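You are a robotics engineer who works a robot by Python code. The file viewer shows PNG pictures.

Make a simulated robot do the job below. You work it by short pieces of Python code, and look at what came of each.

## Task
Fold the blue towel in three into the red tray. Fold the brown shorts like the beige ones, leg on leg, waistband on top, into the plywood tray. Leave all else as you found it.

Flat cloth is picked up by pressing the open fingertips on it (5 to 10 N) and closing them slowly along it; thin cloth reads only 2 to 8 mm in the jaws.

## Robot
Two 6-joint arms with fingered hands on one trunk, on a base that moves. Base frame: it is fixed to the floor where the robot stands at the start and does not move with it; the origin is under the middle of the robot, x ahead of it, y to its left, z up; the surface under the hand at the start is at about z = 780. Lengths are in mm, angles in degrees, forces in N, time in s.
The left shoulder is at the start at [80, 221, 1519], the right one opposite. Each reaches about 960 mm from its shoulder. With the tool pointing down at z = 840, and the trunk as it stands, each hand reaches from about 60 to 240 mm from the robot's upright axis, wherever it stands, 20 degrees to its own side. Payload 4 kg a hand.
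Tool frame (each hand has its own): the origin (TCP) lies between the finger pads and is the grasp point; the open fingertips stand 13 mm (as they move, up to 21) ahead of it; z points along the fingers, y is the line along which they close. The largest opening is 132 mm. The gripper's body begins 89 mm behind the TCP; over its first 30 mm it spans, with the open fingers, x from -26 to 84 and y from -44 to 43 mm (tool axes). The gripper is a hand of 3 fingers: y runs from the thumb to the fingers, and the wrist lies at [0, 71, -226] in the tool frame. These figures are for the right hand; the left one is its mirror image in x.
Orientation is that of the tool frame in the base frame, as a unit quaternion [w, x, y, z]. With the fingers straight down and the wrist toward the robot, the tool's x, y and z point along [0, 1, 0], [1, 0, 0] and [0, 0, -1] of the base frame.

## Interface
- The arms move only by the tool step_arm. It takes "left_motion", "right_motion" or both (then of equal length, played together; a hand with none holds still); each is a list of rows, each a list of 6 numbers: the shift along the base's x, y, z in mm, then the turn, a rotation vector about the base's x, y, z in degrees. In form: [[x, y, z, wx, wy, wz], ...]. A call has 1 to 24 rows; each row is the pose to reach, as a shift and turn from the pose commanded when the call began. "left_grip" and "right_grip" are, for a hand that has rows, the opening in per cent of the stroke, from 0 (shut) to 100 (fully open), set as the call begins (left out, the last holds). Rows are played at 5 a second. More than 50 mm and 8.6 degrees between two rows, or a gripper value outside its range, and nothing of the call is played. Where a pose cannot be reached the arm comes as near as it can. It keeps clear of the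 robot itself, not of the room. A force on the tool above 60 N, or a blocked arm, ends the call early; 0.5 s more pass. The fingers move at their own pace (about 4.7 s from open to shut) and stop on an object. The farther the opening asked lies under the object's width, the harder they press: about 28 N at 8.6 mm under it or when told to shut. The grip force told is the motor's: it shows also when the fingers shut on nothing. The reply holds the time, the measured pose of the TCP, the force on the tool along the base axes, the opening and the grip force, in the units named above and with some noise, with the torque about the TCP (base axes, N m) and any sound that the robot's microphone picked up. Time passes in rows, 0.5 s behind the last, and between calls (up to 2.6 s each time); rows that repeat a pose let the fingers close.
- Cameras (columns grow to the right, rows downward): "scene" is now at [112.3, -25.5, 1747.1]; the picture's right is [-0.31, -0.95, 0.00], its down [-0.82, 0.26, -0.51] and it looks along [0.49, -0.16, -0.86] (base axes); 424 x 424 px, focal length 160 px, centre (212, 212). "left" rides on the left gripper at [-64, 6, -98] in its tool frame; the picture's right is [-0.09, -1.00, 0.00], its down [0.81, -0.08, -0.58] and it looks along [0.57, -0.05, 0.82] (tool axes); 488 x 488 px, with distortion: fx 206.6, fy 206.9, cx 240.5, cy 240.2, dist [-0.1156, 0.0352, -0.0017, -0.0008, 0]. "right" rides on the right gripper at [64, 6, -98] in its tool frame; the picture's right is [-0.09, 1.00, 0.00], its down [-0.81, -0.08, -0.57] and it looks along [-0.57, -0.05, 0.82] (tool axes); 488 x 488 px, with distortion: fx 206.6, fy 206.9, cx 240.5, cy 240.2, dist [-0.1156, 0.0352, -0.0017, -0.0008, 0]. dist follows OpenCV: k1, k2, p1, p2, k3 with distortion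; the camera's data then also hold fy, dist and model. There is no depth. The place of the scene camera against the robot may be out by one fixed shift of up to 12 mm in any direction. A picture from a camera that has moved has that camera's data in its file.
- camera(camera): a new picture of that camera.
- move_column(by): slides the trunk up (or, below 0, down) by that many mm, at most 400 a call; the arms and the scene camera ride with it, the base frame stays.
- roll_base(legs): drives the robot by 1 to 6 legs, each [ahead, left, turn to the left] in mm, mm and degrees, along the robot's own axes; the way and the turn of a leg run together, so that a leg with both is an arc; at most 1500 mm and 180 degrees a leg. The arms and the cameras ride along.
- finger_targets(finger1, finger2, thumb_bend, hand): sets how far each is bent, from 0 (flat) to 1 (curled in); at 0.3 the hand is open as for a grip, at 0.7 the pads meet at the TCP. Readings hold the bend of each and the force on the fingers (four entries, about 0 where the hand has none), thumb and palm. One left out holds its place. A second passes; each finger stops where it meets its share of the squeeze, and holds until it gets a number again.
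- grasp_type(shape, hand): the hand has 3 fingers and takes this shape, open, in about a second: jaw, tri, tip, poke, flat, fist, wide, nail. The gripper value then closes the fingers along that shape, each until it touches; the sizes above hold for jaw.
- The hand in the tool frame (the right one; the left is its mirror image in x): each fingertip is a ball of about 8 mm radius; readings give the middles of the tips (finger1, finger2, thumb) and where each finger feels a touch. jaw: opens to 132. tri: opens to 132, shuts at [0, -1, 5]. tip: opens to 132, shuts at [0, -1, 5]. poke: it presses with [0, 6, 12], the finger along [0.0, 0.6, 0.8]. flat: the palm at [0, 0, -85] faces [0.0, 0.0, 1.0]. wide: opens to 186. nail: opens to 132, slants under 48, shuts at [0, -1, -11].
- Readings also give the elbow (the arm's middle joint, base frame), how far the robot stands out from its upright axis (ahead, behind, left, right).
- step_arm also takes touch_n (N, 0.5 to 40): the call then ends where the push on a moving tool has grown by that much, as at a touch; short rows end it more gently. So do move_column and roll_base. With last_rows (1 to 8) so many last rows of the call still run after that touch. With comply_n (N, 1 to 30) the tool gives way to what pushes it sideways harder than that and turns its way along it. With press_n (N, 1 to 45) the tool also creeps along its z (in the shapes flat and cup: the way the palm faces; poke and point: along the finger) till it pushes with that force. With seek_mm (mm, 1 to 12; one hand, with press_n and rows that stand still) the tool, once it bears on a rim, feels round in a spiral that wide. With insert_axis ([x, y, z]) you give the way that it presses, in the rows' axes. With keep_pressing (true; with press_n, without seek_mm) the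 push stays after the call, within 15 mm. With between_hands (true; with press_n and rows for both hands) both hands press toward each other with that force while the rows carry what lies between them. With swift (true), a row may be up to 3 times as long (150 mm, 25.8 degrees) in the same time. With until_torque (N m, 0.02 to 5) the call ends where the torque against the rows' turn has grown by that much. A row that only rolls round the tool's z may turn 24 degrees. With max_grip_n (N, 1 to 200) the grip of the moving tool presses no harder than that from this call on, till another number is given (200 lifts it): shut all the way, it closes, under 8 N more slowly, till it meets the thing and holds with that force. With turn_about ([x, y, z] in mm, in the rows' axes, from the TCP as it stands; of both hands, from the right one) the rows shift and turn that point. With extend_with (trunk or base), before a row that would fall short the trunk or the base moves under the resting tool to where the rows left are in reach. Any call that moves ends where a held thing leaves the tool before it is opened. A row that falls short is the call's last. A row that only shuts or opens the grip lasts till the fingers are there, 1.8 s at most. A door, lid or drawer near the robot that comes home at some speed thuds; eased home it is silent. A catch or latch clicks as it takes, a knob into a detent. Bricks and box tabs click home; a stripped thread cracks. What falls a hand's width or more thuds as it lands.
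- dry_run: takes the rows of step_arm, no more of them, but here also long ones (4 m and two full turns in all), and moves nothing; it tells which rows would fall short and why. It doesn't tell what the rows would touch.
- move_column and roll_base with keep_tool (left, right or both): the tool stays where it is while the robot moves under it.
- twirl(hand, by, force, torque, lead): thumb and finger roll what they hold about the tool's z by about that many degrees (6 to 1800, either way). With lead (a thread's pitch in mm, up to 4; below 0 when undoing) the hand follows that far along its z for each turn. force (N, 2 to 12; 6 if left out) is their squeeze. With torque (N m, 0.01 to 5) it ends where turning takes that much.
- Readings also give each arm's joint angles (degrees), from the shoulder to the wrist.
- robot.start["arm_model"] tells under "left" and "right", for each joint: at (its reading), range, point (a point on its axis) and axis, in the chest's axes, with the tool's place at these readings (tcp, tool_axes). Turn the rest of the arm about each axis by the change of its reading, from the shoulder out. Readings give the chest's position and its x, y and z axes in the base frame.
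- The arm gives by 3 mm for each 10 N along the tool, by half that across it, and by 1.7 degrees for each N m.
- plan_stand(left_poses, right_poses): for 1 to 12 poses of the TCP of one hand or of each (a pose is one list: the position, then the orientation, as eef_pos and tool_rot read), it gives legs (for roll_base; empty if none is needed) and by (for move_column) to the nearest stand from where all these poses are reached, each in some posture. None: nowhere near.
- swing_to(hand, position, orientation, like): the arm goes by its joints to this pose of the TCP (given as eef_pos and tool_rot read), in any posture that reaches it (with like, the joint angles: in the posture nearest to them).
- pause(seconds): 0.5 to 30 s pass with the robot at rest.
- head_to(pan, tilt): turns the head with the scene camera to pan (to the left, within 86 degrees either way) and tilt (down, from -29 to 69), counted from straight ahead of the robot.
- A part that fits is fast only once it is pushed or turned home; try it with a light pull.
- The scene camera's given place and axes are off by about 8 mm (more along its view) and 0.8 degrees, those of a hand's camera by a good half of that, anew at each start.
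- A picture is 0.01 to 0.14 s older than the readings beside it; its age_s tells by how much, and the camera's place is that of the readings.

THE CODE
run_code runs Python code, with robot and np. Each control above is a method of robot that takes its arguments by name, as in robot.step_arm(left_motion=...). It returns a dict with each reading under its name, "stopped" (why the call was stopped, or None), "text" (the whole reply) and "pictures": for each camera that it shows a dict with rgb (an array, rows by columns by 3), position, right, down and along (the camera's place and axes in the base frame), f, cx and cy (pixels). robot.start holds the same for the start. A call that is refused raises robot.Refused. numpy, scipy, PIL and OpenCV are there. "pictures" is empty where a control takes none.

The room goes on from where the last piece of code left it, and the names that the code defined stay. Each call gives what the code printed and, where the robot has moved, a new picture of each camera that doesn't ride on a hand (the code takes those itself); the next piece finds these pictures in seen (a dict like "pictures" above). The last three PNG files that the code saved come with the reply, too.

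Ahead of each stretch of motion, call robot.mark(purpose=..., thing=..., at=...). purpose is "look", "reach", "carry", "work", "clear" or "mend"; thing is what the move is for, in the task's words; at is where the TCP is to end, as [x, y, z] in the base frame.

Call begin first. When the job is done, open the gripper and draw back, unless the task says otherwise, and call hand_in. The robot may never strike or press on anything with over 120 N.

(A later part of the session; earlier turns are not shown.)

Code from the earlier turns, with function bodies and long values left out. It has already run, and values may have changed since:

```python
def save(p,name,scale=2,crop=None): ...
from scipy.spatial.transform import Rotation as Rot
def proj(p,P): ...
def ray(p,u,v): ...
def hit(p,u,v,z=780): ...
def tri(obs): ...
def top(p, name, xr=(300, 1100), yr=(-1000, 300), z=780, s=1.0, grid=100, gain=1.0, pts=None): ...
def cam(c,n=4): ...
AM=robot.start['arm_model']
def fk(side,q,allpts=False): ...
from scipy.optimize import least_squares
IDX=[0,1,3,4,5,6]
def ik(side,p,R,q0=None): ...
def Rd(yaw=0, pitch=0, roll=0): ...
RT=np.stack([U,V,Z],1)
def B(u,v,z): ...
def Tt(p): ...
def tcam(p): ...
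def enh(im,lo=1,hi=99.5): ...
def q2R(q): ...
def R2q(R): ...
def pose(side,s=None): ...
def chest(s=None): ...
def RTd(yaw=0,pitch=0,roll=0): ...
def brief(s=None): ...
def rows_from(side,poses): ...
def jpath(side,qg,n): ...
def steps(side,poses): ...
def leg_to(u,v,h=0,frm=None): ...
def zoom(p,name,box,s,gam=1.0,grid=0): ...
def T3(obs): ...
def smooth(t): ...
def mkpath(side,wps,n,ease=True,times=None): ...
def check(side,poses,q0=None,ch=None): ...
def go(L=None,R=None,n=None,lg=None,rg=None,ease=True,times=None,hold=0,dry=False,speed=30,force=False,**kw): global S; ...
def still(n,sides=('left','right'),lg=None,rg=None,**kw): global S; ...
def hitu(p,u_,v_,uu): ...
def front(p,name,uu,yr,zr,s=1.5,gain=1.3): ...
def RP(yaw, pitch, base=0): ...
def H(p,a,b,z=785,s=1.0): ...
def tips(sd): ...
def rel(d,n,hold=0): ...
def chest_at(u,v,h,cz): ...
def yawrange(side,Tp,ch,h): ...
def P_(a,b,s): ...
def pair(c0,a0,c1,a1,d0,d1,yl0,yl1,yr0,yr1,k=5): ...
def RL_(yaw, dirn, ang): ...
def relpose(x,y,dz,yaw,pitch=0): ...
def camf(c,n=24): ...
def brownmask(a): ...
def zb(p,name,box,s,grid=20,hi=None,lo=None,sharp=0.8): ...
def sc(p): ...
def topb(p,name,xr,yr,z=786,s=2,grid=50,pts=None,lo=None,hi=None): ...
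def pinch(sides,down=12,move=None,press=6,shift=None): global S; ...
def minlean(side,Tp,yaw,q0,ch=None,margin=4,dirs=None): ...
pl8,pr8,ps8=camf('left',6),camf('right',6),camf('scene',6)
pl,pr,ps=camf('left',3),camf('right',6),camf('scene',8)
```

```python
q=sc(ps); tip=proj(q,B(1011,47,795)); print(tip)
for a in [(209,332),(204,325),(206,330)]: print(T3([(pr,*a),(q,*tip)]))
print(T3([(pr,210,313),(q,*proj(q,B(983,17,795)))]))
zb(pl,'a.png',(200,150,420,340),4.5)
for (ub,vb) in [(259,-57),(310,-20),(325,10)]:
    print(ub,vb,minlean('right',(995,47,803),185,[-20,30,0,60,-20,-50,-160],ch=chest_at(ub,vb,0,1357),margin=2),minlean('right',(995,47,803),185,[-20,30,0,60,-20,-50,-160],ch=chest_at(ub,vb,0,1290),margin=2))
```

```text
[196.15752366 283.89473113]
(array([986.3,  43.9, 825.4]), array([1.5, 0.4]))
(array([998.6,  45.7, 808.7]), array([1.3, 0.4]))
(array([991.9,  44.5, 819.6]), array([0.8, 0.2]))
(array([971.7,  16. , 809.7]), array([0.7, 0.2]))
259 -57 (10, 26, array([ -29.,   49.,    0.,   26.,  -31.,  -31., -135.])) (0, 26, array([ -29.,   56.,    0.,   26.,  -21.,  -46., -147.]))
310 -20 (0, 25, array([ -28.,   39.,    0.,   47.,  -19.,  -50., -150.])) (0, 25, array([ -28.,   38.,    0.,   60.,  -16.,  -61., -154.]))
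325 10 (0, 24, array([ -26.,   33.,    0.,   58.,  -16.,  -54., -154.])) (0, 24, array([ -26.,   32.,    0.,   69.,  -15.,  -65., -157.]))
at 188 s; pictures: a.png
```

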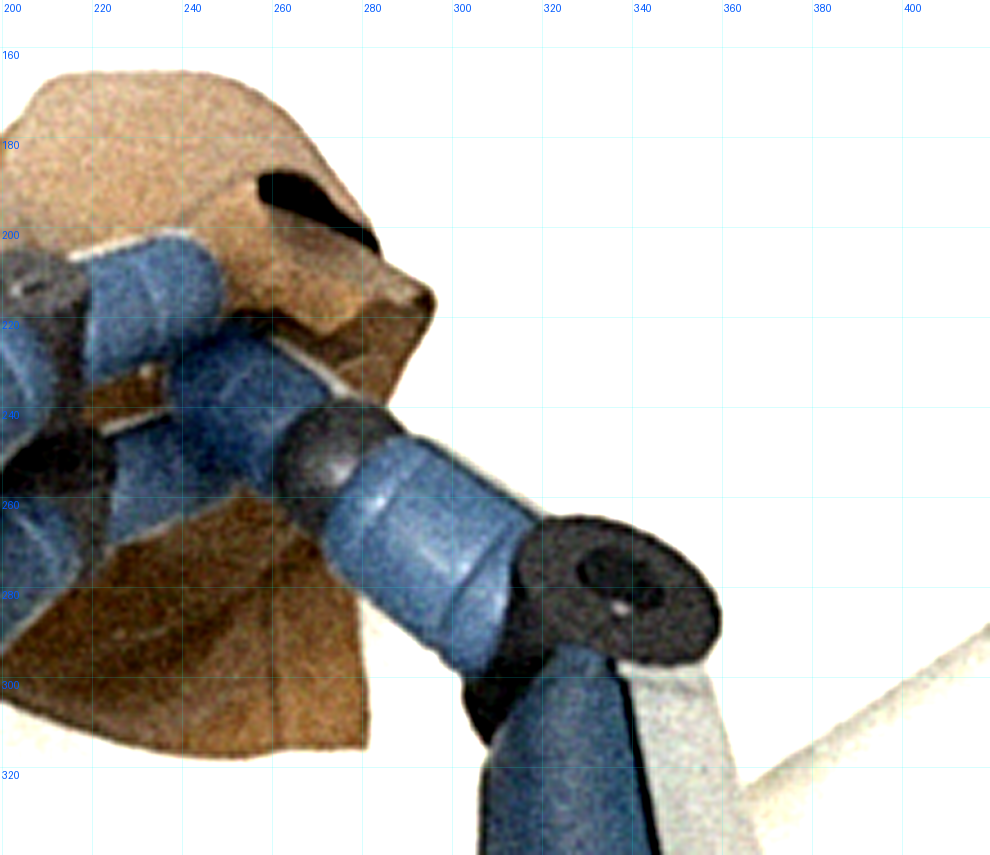

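```python
print(T3([(pl,280.5,316),(q,*tip)]),T3([(pl,280.5,316),(pr,207,331)]),T3([(pl,280.5,316),(pr,207,331),(q,*tip)]))
robot.mark(purpose='reach',thing='brown shorts',at=list(B(975,40,812)))
if go(R=[((930,-40,895),RL_(178,40,8)),((972,25,875),RL_(186,50,14))],rg=38,n=9):
    pr9=camf('right',8); zb(pr9,'a.png',(130,130,380,380),4); pl9=camf('left',6); zb(pl9,'b.png',(200,230,340,370),6)
    topb(pr9,'c.png',(880,1060),(-50,150),z=812,s=4,grid=20,pts=tips('right'))
```

```text
(array([995. ,  44.8, 818.3]), array([0.3, 0.1])) (array([991.6,  47.7, 820.2]), array([0.9, 1. ])) (array([992. ,  46.1, 820.3]), array([0.9, 1.4, 0.3]))
t 190.2 stopped None base(T) [259. -57.] head -0.4 chest z 1356.9
  left T [789.8 246.4 954.6] yaw -155.2 z [-0. -0. -1.] F [ 0.7 -0.3  0.1] gap 0.0 grip 27.6 ff [0.1, 0.1, 0.0, 0.0, 0.1, 0.1] q [   8    9    0  121  -11  -91 -167]
  right T [972.   25.1 875.2] yaw -174.7 z [ 0.15  0.19 -0.97] F [-0.3 -0.1  0.3] gap 49.9 grip 0.0 ff [0.0, 0.0, 0.1, 0.0, 0.1, 0.0] q [ -26   34    0   66  -11  -49 -153]
   ["right joints allow a turn about the tool's z of: [90.0, -10.0]"]
at 190 s; pictures: scene, a.png, b.png, c.png
```

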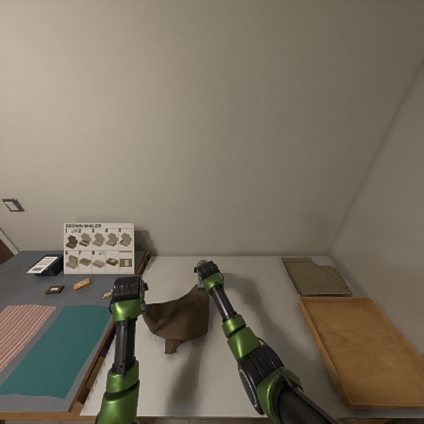

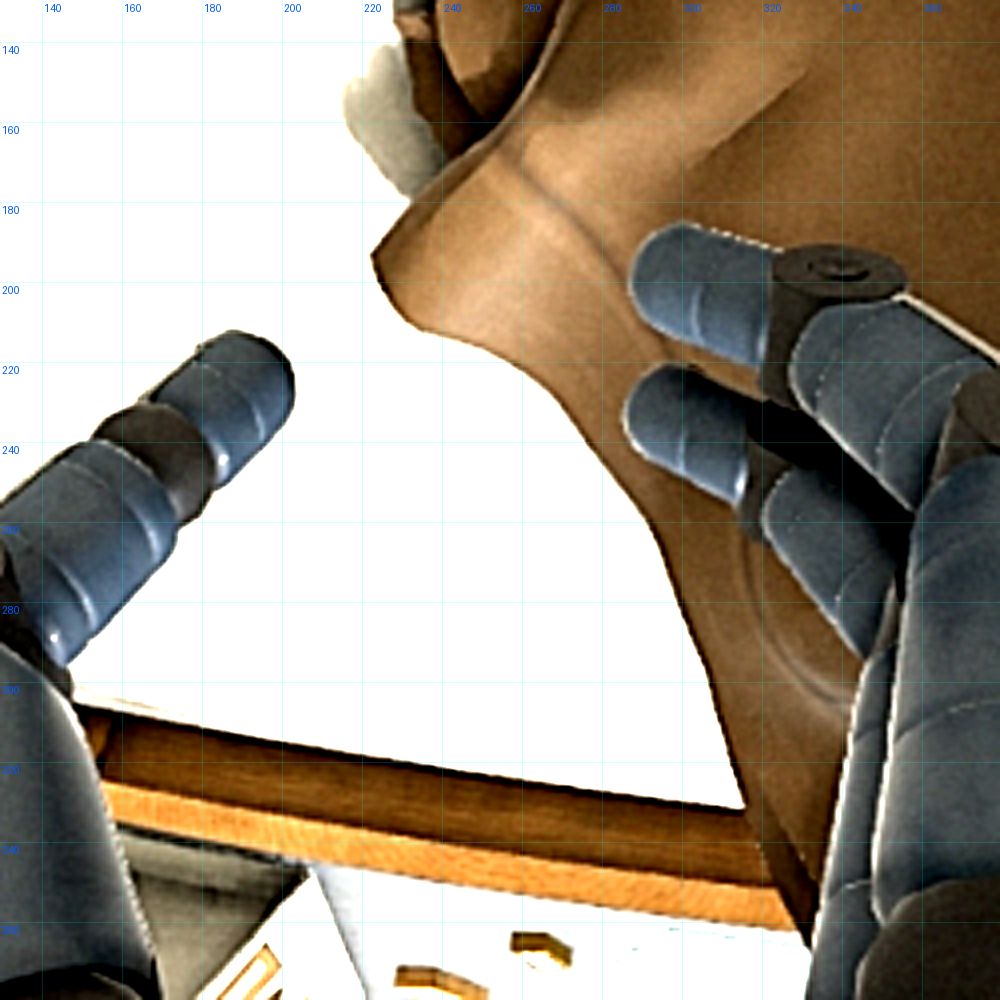

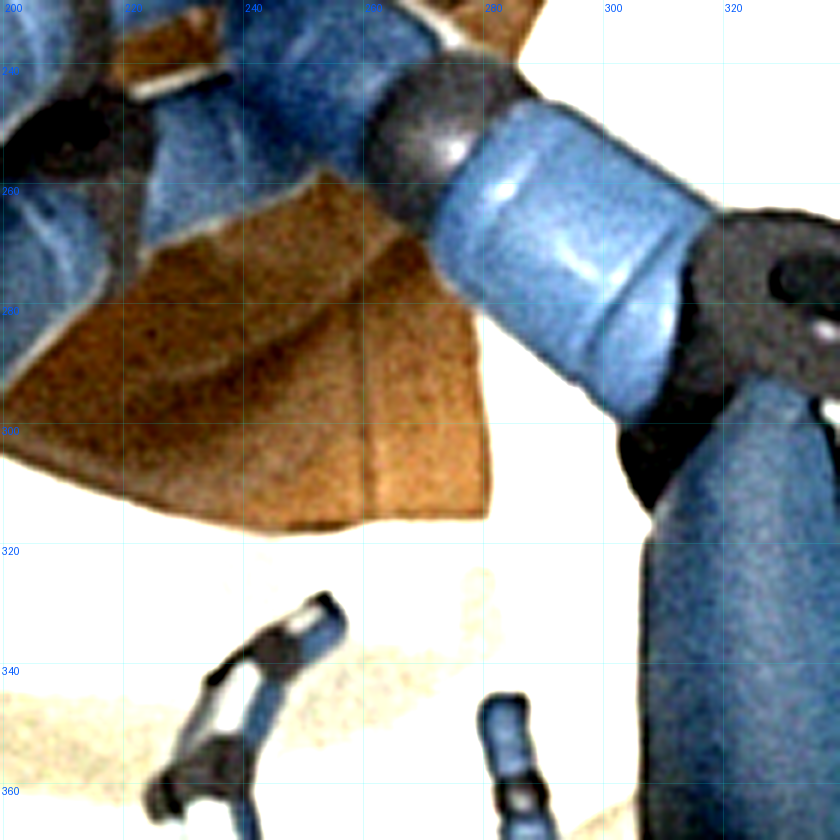

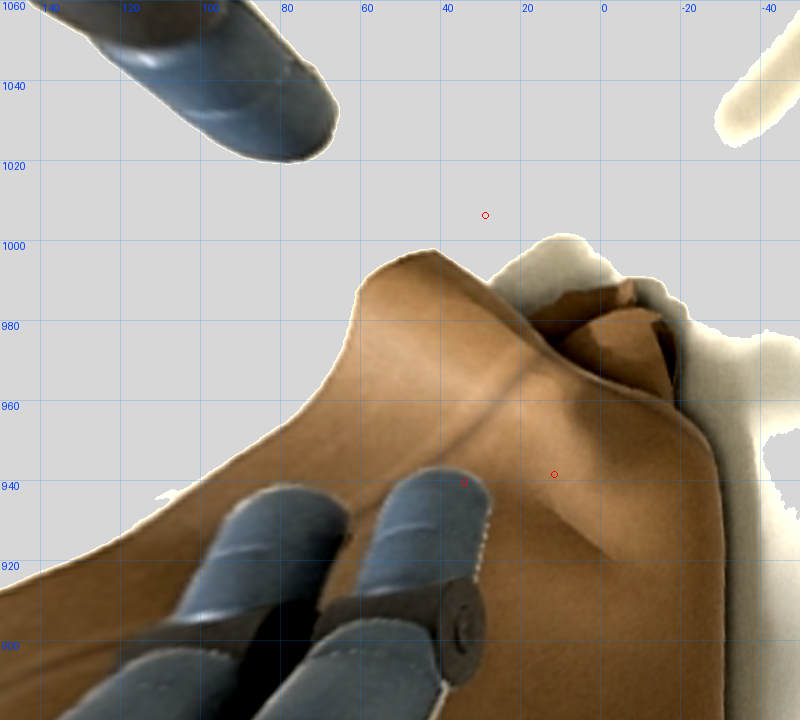

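```python
RB=RL_(188,65,15)
if go(R=[((984,42,845),RB),((985,46,808),RB)],n=5):
    print(np.round(tips('right')))
    pr=camf('right',4); save(np.clip(pr['rgb']*1.6,0,255),'a.png',1.8)
    robot.mark(purpose='work',thing='brown shorts',at=list(B(965,44,808)))
    S=robot.step_arm(right_motion=rel((-21,-3,0),9,2),right_grip=0); brief()
    pr=camf('right',4); save(np.clip(pr['rgb']*1.6,0,255),'b.png',1.8); pl=camf('left',4); zb(pl,'c.png',(200,230,340,370),6)
```

```text
t 191.7 stopped None base(T) [259. -57.] head -0.4 chest z 1357.0
  left T [789.3 246.3 954.9] yaw -155.2 z [-0. -0. -1.] F [ 0.4 -0.5  0.2] gap 0.0 grip 28.0 ff [0.1, 0.0, 0.1, 0.1, 0.1, 0.0] q [   8    9    0  121  -11  -91 -167]
  right T [985.2  45.7 809.4] yaw -172.9 z [ 0.11  0.24 -0.97] F [-0.8 -1.1  5.4] gap 49.9 grip 0.1 ff [0.0, 0.0, 0.1, 0.0, 0.0, 0.0] q [ -26   40    0   43   -8  -34 -154]
   ["right joints allow a turn about the tool's z of: [40.0, -10.0]"]
[[ 955.   31.  797.]
 [ 952.   54.  802.]
 [1019.   51.  810.]]
t 194.8 stopped None base(T) [259. -57.] head -0.4 chest z 1356.9
  left T [789.6 246.4 954.7] yaw -155.2 z [-0. -0. -1.] F [ 0.5 -0.2  0.3] gap 0.0 grip 28.4 ff [0.2, 0.0, 0.0, 0.0, 0.1, 0.0] q [   8    9    0  121  -11  -91 -167]
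  right T [963.7  42.1 808.7] yaw -173.0 z [ 0.11  0.24 -0.97] F [-1.  -0.   1.8] gap 0.0 grip 19.4 ff [0.0, 0.0, 0.1, 0.0, 0.0, 0.0] q [ -26   35    0   52   -8  -38 -154]
   ["right joints allow a turn about the tool's z of: [60.0, -10.0]"]
at 195 s; pictures: scene, a.png, b.png, c.png
```

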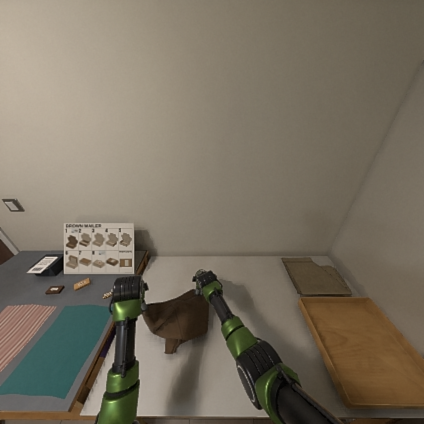

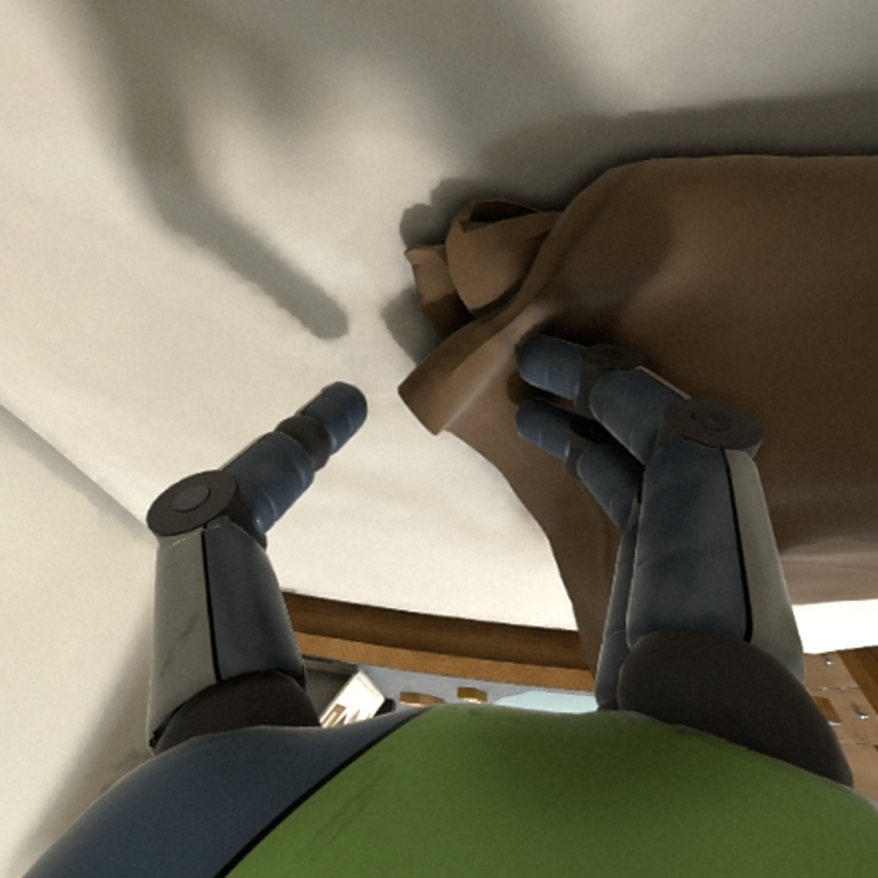

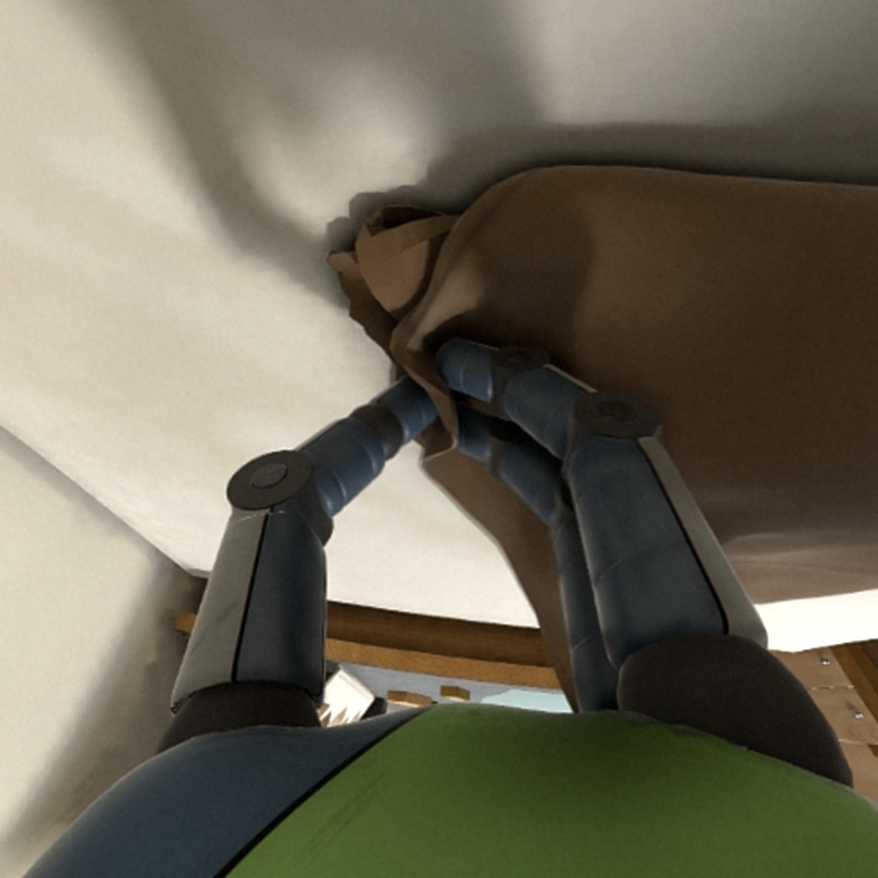

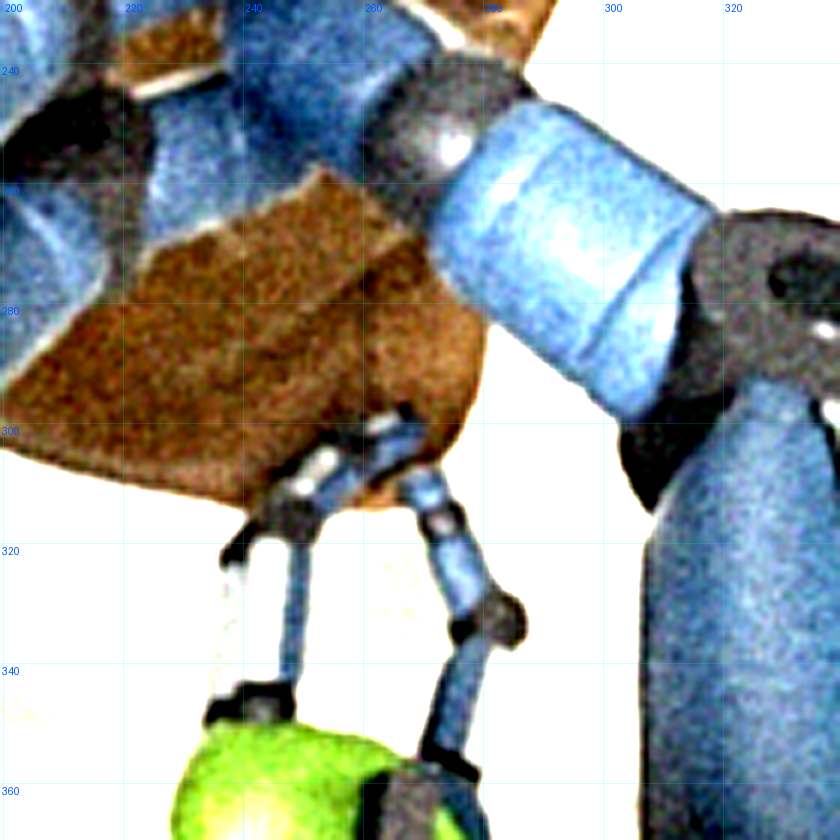

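```python
robot.mark(purpose='work',thing='brown shorts',at=list(B(960,110,1370)))
go(L=[((820,235,990),RTd(-157)),((890,170,1080),RTd(-162)),((965,105,1200),RTd(-166))],R=[((960,10,900),RL_(184,65,10)),((945,-130,1060),RL_(175,65,4)),((965,-225,1200),RTd(168))],n=20,times=[1,2.3,3.6])
S=robot.move_column(by=160); brief()
```

```text
t 200.4 stopped None base(T) [259. -57.] head -0.4 chest z 1356.9
  left T [ 965.3  104.  1199.8] yaw -165.7 z [ 0.  0. -1.] F [ 0.6 -0.5 -0.8] gap 0.0 grip 28.3 ff [0.1, 0.1, 0.1, 0.0, 0.1, 0.0] q [  -8   54    0   91  -15 -107 -167]
  right T [ 965.6 -224.2 1198.8] yaw 168.2 z [ 0.  0. -1.] F [ 0.5  0.6 -1. ] gap 0.0 grip 28.2 ff [0.1, 0.1, 0.0, 0.1, 0.0, 0.0] q [  -8   54    0   91  -12 -106 -169]
   ["left joints allow a turn about the tool's z of: [0.0, -40.0]", "right joints allow a turn about the tool's z of: [40.0, 0.0]"]
t 203.1 stopped None base(T) [259. -57.] head -0.4 chest z 1516.6
  left T [ 965.7  105.  1358.6] yaw -165.7 z [ 0.  0. -1.] F [ 0.7 -0.8 -1.4] gap 0.0 grip 28.3 ff [0.0, 0.0, 0.0, 0.0, 0.0, 0.0] q [  -8   54    0   91  -15 -107 -167]
  right T [ 966.  -224.  1358.4] yaw 168.2 z [ 0.  0. -1.] F [-0.2  0.8 -2.1] gap 0.0 grip 27.7 ff [0.0, 0.1, 0.0, 0.1, 0.1, 0.1] q [  -8   54    0   91  -12 -106 -169]
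at 203 s; pictures: scene
```

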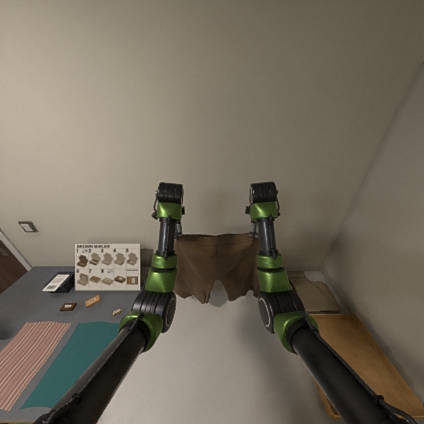

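```python
pl,pr,ps=camf('left',2),camf('right',2),camf('scene',3); save(np.clip(pl['rgb']*1.6,0,255),'a.png',1.8); save(np.clip(pr['rgb']*1.6,0,255),'b.png',1.8); front(sc(ps),'c.png',965,(-400,280),(780,1450),s=1.4,gain=2.0)
```

```text
at 204 s; pictures: a.png, b.png, c.png
```

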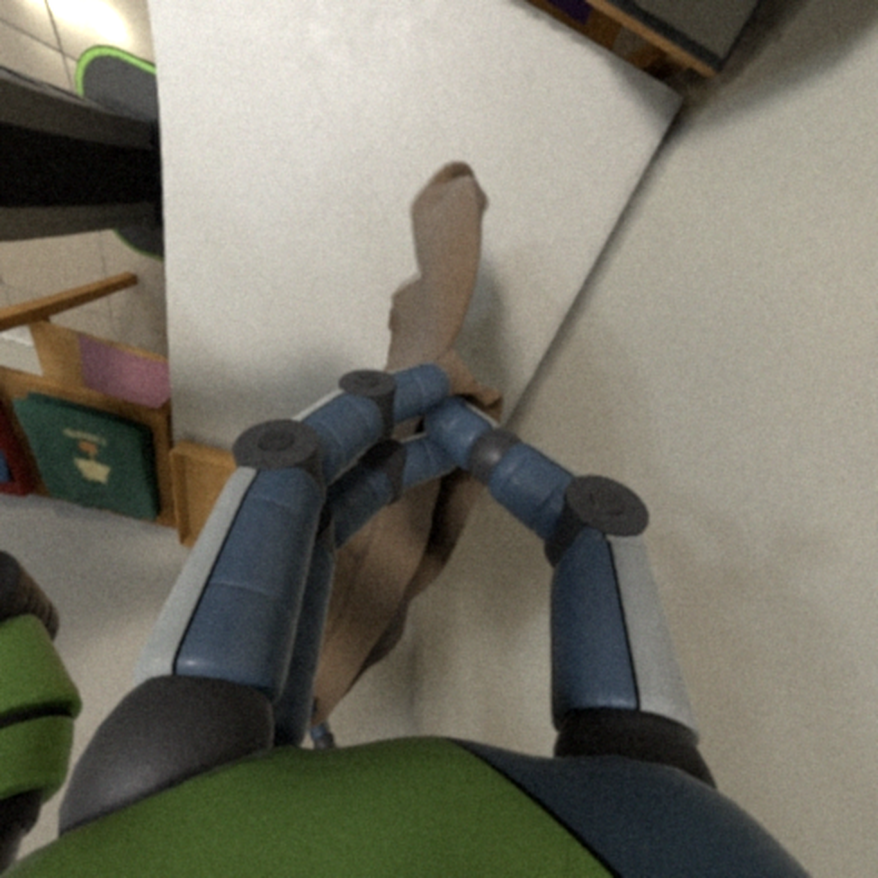

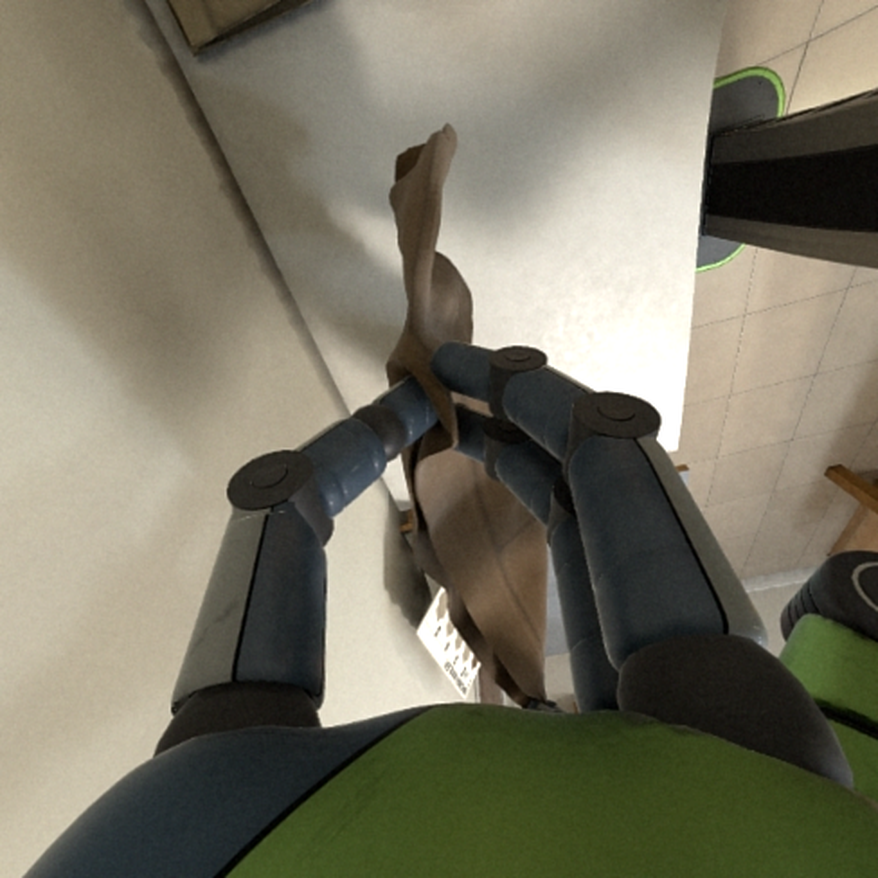

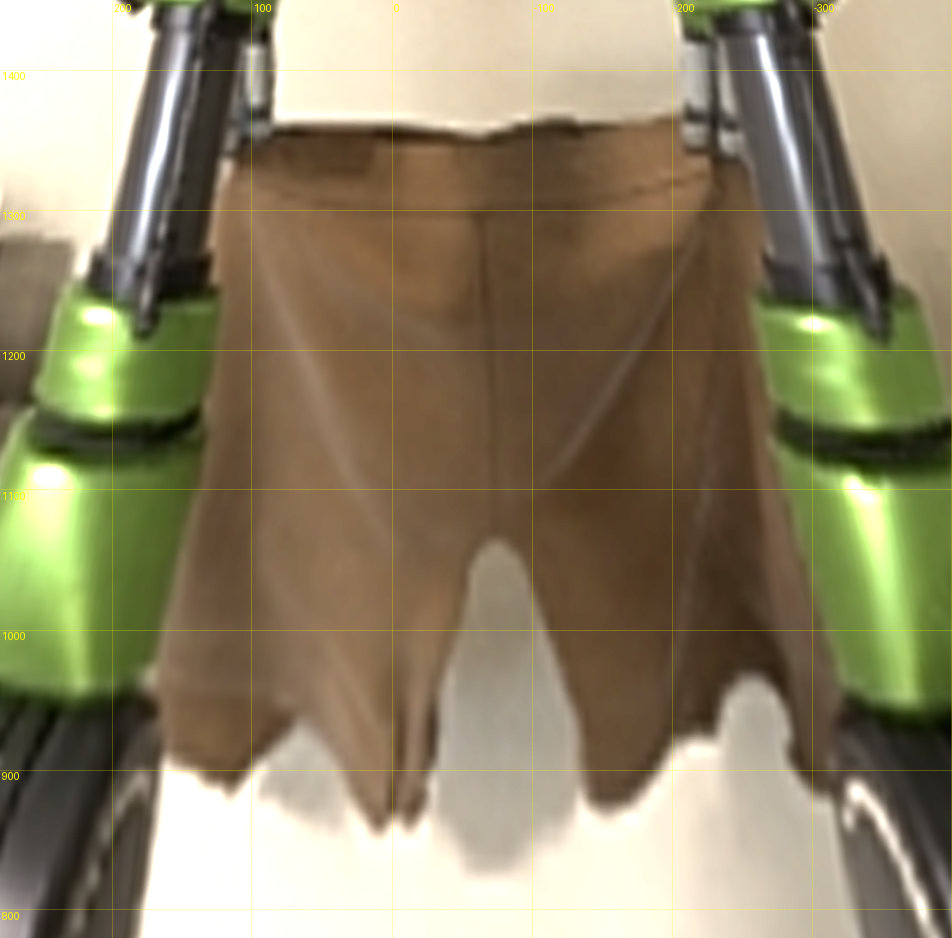

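```python
import time
def segd(p1,q1,p2,q2):
    t=np.linspace(0,1,9)[:,None]; a=p1+t*(q1-p1); b=p2+t*(q2-p2); return np.min(np.linalg.norm(a[:,None]-b[None],axis=2))
def caps(side,q):
    p,R,pts=fk(side,q,True); camx=-64 if side=='left' else 64
    return [(pts[1],pts[3],75),(pts[3],pts[4],65),(pts[4],pts[5],45),(pts[5],p+R@np.array([0,0,-120]),50),(p+R@np.array([0,0,-110]),p+R@np.array([0,0,-20]),40),(p+R@np.array([camx,0,-110]),p+R@np.array([camx*1.15,0,-105]),22)]
def clear(qL,qR):
    return min(segd(a[0],a[1],b[0],b[1])-a[2]-b[2] for a in caps('left',qL) for b in caps('right',qR))
print('known near-touch',clear([6,-5,0,116,-8,-72,-168],[-66,8,0,101,-43,-112,-93]))
def Rfold(yaw,pitch,roll):
    # closing along v; pitch: fingers lean to +u ; roll: fingers lean to +v
    return RT@Rot.from_euler('x',roll,degrees=True).as_matrix()@Rot.from_euler('y',-pitch,degrees=True).as_matrix()@Rd(yaw)
def solve(side,Tp,yaw,roll,ch,q0,pitches=(0,10,20,30,40)):
    c,C=ch; rg=np.array(AM[side]['range'])
    for pt in pitches:
        q,e=ik(side,C.T@(B(*Tp)-c),C.T@Rfold(yaw,pt,roll),q0)
        if e<1 and q[3]>12 and abs(q[5])>12 and abs(q[5])<112: return q,pt
    return None,None
def trial(vc,base0,base1,h,cz,far,sg=1):
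    out=[]; near='left' if far=='right' else 'right'; qs={'left':[-10,10,0,90,-30,-80,-70],'right':[-10,10,0,90,-30,-80,-70]}
    for t in (0,0.25,0.5,0.75,1):
        b=np.array(base0)*(1-t)+np.array(base1)*t; ch=chest_at(b[0],b[1],h,cz); pts={}
        for sd,u,r,hh in ((near,590,170,100),(far,985,270,170)):
            q,pt=solve(sd,(u,vc+sg*r*np.cos(np.pi*t),800+hh*np.sin(np.pi*t)),-90 if sd=='left' else 90,sg*25*t,ch,qs[sd])
            if q is None: return 'fail %s t=%s'%(sd,t)
            qs[sd]=q; pts[sd]=pt
        out.append((pts[near],pts[far],int(clear(qs['left'],qs['right']))))
    return out
t0=time.time()
for far,h,vc,b0,b1 in [('left',-30,-130,(265,130),(275,-100)),('left',-30,-130,(280,50),(280,50)),('left',-20,-130,(290,0),(290,0)),('left',-20,-130,(285,100),(290,-150)),('left',0,-100,(300,0),(300,-170)),('right',20,60,(285,100),(290,-150)),('right',20,60,(290,-30),(290,-30)),('right',0,30,(300,100),(300,-50))]:
    for cz in (1350,1420): print(far,h,vc,b0,b1,cz,trial(vc,b0,b1,h,cz,far))
print(time.time()-t0)
```

```text
known near-touch -5.864624425190726
left -30 -130 (265, 130) (275, -100) 1350 fail left t=0.75
left -30 -130 (265, 130) (275, -100) 1420 fail left t=0.75
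left -30 -130 (280, 50) (280, 50) 1350 fail left t=0.75
left -30 -130 (280, 50) (280, 50) 1420 fail left t=0.75
left -20 -130 (290, 0) (290, 0) 1350 fail right t=0
left -20 -130 (290, 0) (290, 0) 1420 fail left t=0.75
left -20 -130 (285, 100) (290, -150) 1350 fail right t=0.25
left -20 -130 (285, 100) (290, -150) 1420 fail left t=0.75
left 0 -100 (300, 0) (300, -170) 1350 fail right t=0
left 0 -100 (300, 0) (300, -170) 1420 fail right t=0
right 20 60 (285, 100) (290, -150) 1350 fail right t=0
right 20 60 (285, 100) (290, -150) 1420 fail right t=0
right 20 60 (290, -30) (290, -30) 1350 fail right t=0
right 20 60 (290, -30) (290, -30) 1420 fail right t=0
right 0 30 (300, 100) (300, -50) 1350 fail left t=0
right 0 30 (300, 100) (300, -50) 1420 fail right t=0
3.240551233291626
at 204 s; pictures: none, as the robot has not moved
```

```python
def solve2(side,Tp,yaw0,roll0,ch,q0,w=(1,1,1)):
    """position exact, orientation as near as possible"""
    c,C=ch; rg=np.array(AM[side]['range'])[IDX].copy(); rg[:,0]+=3; rg[:,1]-=3; rg[2,0]=14
    tgt=C.T@(B(*Tp)-c); R0_=Rfold(yaw0,0,roll0)
    def f(x):
        q=np.zeros(7); q[IDX]=x; p,R=fk(side,q); rv=np.degrees(Tt(Rot.from_matrix(C@R@R0_.T).as_rotvec()))
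        return np.r_[(p-tgt)*3,rv*np.array(w)*0.1]
    s=least_squares(f,np.clip(np.array(q0,float)[IDX],rg[:,0]+.1,rg[:,1]-.1),bounds=(rg[:,0],rg[:,1]),max_nfev=80)
    q=np.zeros(7); q[IDX]=s.x
    return q,np.linalg.norm(s.fun[:3])/3,s.fun[3:]*10/np.array(w)
def trial(vc,base0,base1,h,cz,far,sg=1,un=575,uf=950,yl=-90,yr=90):
    out=[]; near='left' if far=='right' else 'right'; qs={'left':[-10,10,0,90,-30,-80,-70 if yl<0 else 70],'right':[-10,10,0,90,-30,-80,-70 if yr>0 else 70]}
    for t in (0,0.25,0.5,0.75,1):
        b=np.array(base0)*(1-t)+np.array(base1)*t; ch=chest_at(b[0],b[1],h,cz); o=[]
        for sd,u,r,hh in ((near,un,175,90),(far,uf,265,150)):
            q,e,rv=solve2(sd,(u,vc+sg*r*np.cos(np.pi*t),800+hh*np.sin(np.pi*t)),yl if sd=='left' else yr,sg*20*t,ch,qs[sd],w=(3 if t==0 else 1,0.5,1))
            qs[sd]=q; o.append('%s%s'%('!' if e>2 else '',np.round(rv).astype(int).tolist()))
        out.append(' '.join(o)+' c%d'%clear(qs['left'],qs['right']))
    return ' | '.join(out)
for far,h,vc,b0,b1 in [('left',-30,-130,(265,130),(275,-100)),('left',-25,-130,(280,0),(280,0)),('left',-20,-130,(280,100),(280,-170)),('left',0,-100,(280,0),(280,-170)),('right',20,60,(280,100),(280,-170)),('right',20,60,(280,-30),(280,-30)),('right',0,30,(280,100),(280,-50)),('right',0,-60,(260,-57),(260,-57)),('left',0,-60,(260,-57),(260,-57))]:
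    for cz in (1400,): print(far,h,vc,b0,b1,cz,'\n   ',trial(vc,b0,b1,h,cz,far))
```

```text
left -30 -130 (265, 130) (275, -100) 1400 
    [0, -4, 1] [0, 0, 0] c6 | [2, -12, 2] [-1, -9, -3] c6 | [1, -8, 1] [-4, -22, -9] c15 | [0, 0, 0] [-11, -20, -5] c56 | [0, 0, 0] [-30, -28, -12] c40
left -25 -130 (280, 0) (280, 0) 1400 
    [1, -18, 6] [0, 0, 0] c4 | [6, -18, 4] [0, -5, -2] c6 | [2, -10, 2] [-4, -21, -9] c20 | [0, 0, 0] [-20, -27, -8] c47 | [0, 0, 0] ![-72, -34, -20] c127
left -20 -130 (280, 100) (280, -170) 1400 
    [1, -13, 4] [0, 0, 0] c40 | [5, -17, 4] [-1, -5, -2] c25 | [3, -14, 2] [-3, -18, -8] c18 | [0, -3, 0] [-9, -19, -4] c58 | [0, 0, 0] [-26, -28, -11] c25
left 0 -100 (280, 0) (280, -170) 1400 
    [3, -27, 19] [0, -3, 0] c92 | [15, -22, 7] [0, 0, 0] c45 | [10, -19, 4] [-1, -4, 0] c74 | [2, -7, 1] [-14, -28, -7] c32 | [0, 0, 0] [-42, -37, -19] c9
right 20 60 (280, 100) (280, -170) 1400 
    [0, -3, -1] [3, -32, 12] c33 | [-3, -13, -4] [1, -3, 0] c121 | [-9, -24, -10] [-3, 21, 0] c166 | [-14, -25, -14] [-1, 29, 1] c170 | [-13, -18, -12] [0, 3, 0] c64
right 20 60 (280, -30) (280, -30) 1400 
    [0, 0, 0] [15, -43, 81] c38 | [-1, -5, -1] [5, -15, 1] c88 | [-10, -24, -10] [-3, 22, 0] c167 | [-17, -29, -16] [-1, 32, 1] c170 | [-18, -22, -16] [0, 1, 0] c33
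right 0 30 (280, 100) (280, -50) 1400 
    [-1, -12, -4] [9, -42, 40] c7 | [-12, -19, -7] [4, -15, 1] c105 | [-24, -26, -14] [0, 1, 0] c88 | [-29, -27, -18] [0, 0, 0] c63 | [-28, -21, -17] [0, 0, 0] c80
right 0 -60 (260, -57) (260, -57) 1400 
    [0, 0, 0] ![-34, -33, 143] c7 | [-8, -17, -6] [10, -29, 4] c25 | [-22, -28, -14] [0, 0, 0] c89 | [-27, -30, -19] [0, 0, 0] c59 | [-25, -22, -17] [0, -2, 0] c86
left 0 -60 (260, -57) (260, -57) 1400 
    [3, -28, 17] [0, -1, 0] c114 | [14, -24, 7] [0, 0, 0] c31 | [9, -20, 4] [-1, -6, -1] c71 | [1, -4, 0] [-21, -34, -11] c7 | [0, 0, 0] ![-66, -40, -19] c76
at 204 s; pictures: none, as the robot has not moved
```

```python
robot.mark(purpose='work',thing='brown shorts',at=list(B(1080,45,1262)))
ok=go(L=[((1080,45,1358),None)],R=[((1080,-297,1358),RTd(165))],n=10,hold=2)
if ok:
    S=robot.move_column(by=-95); brief()
```

```text
t 207.9 stopped None base(T) [259. -57.] head -0.4 chest z 1516.6
  left T [1079.7   43.9 1359.3] yaw -165.7 z [ 0.  0. -1.] F [-0.4 -0.7 -1.6] gap 0.0 grip 28.2 ff [0.0, 0.1, 0.0, 0.0, 0.0, 0.0] q [ -11   71    0   52  -17  -86 -158]
  right T [1079.2 -297.3 1359. ] yaw 164.9 z [-0.  0. -1.] F [ 0.   0.3 -0.5] gap 0.0 grip 27.6 ff [0.1, 0.1, 0.0, 0.1, 0.0, 0.1] q [   0   70    0   56   -9  -87 -168]
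   ["left joints allow a turn about the tool's z of: [10.0, -40.0]", "right joints allow a turn about the tool's z of: [50.0, 0.0]"]
t 209.8 stopped None base(T) [259. -57.] head -0.4 chest z 1422.1
  left T [1078.9   44.7 1265.4] yaw -165.7 z [ 0.  0. -1.] F [ 0.6 -1.1 -1.4] gap 0.0 grip 27.8 ff [0.0, 0.1, 0.0, 0.1, 0.0, 0.0] q [ -11   71    0   52  -16  -86 -158]
  right T [1078.2 -296.8 1264.7] yaw 164.9 z [-0.  0. -1.] F [-0.4  0.3 -1. ] gap 0.0 grip 28.4 ff [0.1, 0.1, 0.1, 0.0, 0.0, 0.1] q [   0   69    0   56   -9  -87 -168]
at 210 s; pictures: scene
```

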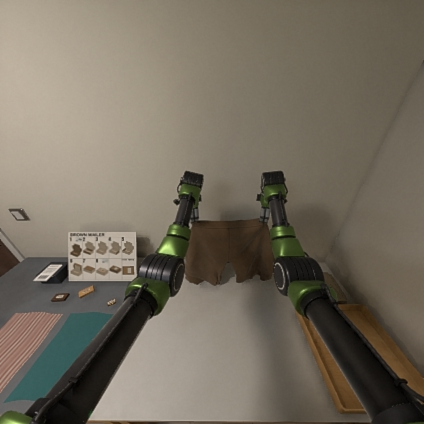

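```python
pl,pr,ps=camf('left',2),camf('right',2),camf('scene',3); save(np.clip(pl['rgb']*1.6,0,255),'a.png',1.8); save(np.clip(pr['rgb']*1.6,0,255),'b.png',1.8); front(sc(ps),'c.png',1080,(-470,210),(700,1350),s=1.4,gain=2.0)
```

```text
at 211 s; pictures: a.png, b.png, c.png
```

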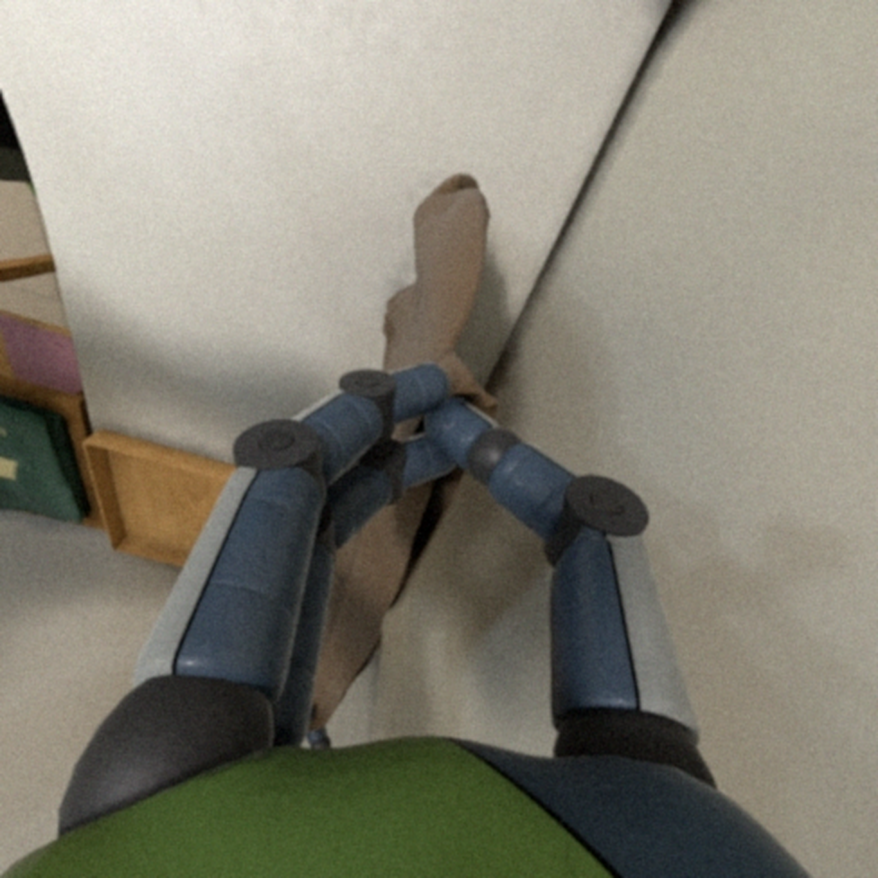

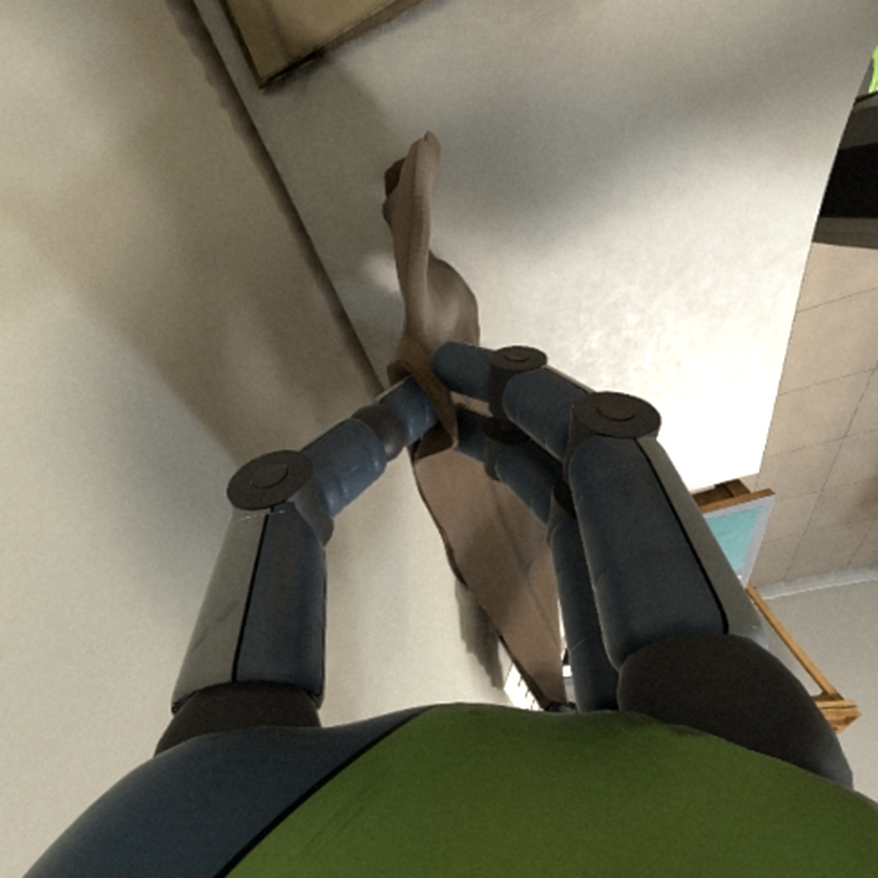

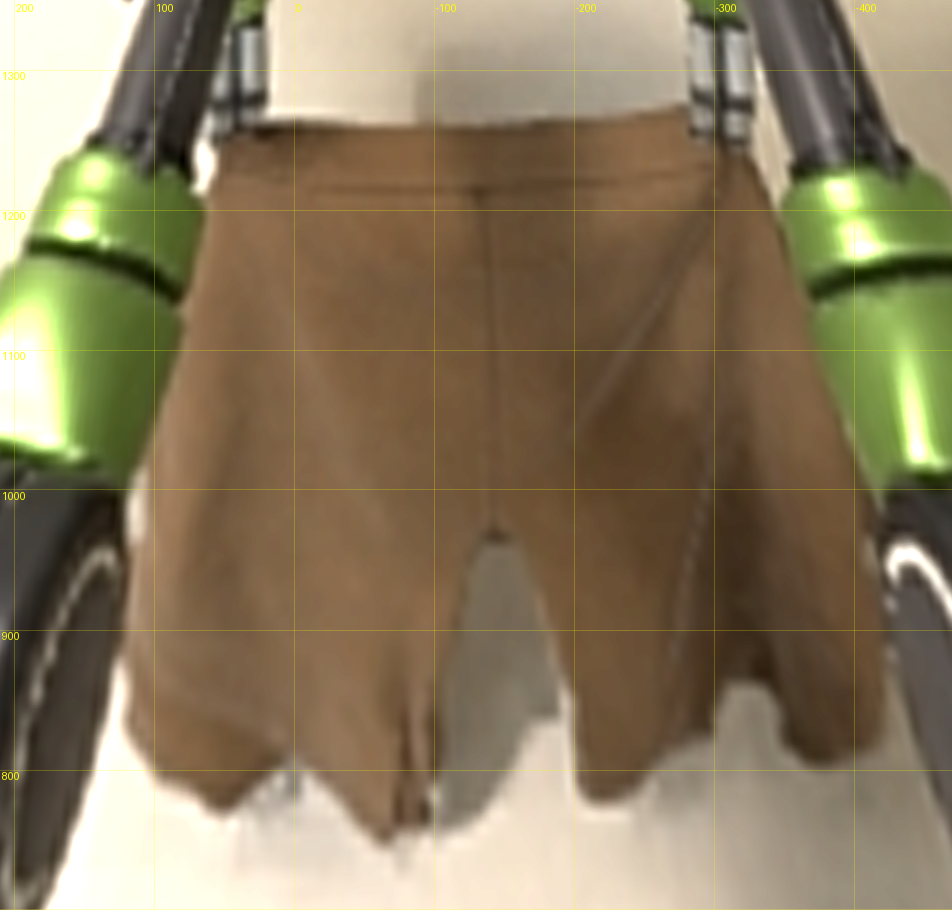

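```python
robot.mark(purpose='work',thing='brown shorts',at=list(B(556,47,812)))
path=[(1030,1245,0),(945,1175,0),(820,1060,3),(700,950,8),(610,865,12),(556,815,15)]
ok=go(L=[((u,47,z),RP(-166,a)) for u,z,a in path],R=[((u,-299,z),RP(165,a)) for u,z,a in path],n=24)
if ok:
    pl,pr,ps=camf('left',6),camf('right',6),camf('scene',10)
    topb(sc(ps),'a.png',(480,1120),(-520,260),z=787,s=1.5); topb(pl,'b.png',(480,1120),(-520,260),z=787,s=1.3); topb(pr,'c.png',(480,1120),(-520,260),z=787,s=1.3)
```

```text
t 217.2 stopped None base(T) [259. -57.] head -0.4 chest z 1422.1
  left T [555.9  47.2 813.9] yaw -165.8 z [ 0.26  0.   -0.97] F [ 1.3 -2.5  0.5] gap 0.0 grip 27.9 ff [0.0, 0.0, 0.1, 0.0, 0.0, 0.1] q [-57 -33   0 117 -54 -69 -94]
  right T [ 556.8 -299.8  814.3] yaw 164.6 z [ 0.26 -0.   -0.97] F [0.2 1.6 0.4] gap 0.0 grip 27.4 ff [0.1, 0.0, 0.1, 0.1, 0.1, 0.1] q [   2  -44    0  121  -17  -24 -154]
   ["left joints allow a turn about the tool's z of: [40.0, -80.0]", "right joints allow a turn about the tool's z of: [0.0, 0.0]"]
at 217 s; pictures: scene, a.png, b.png, c.png
```

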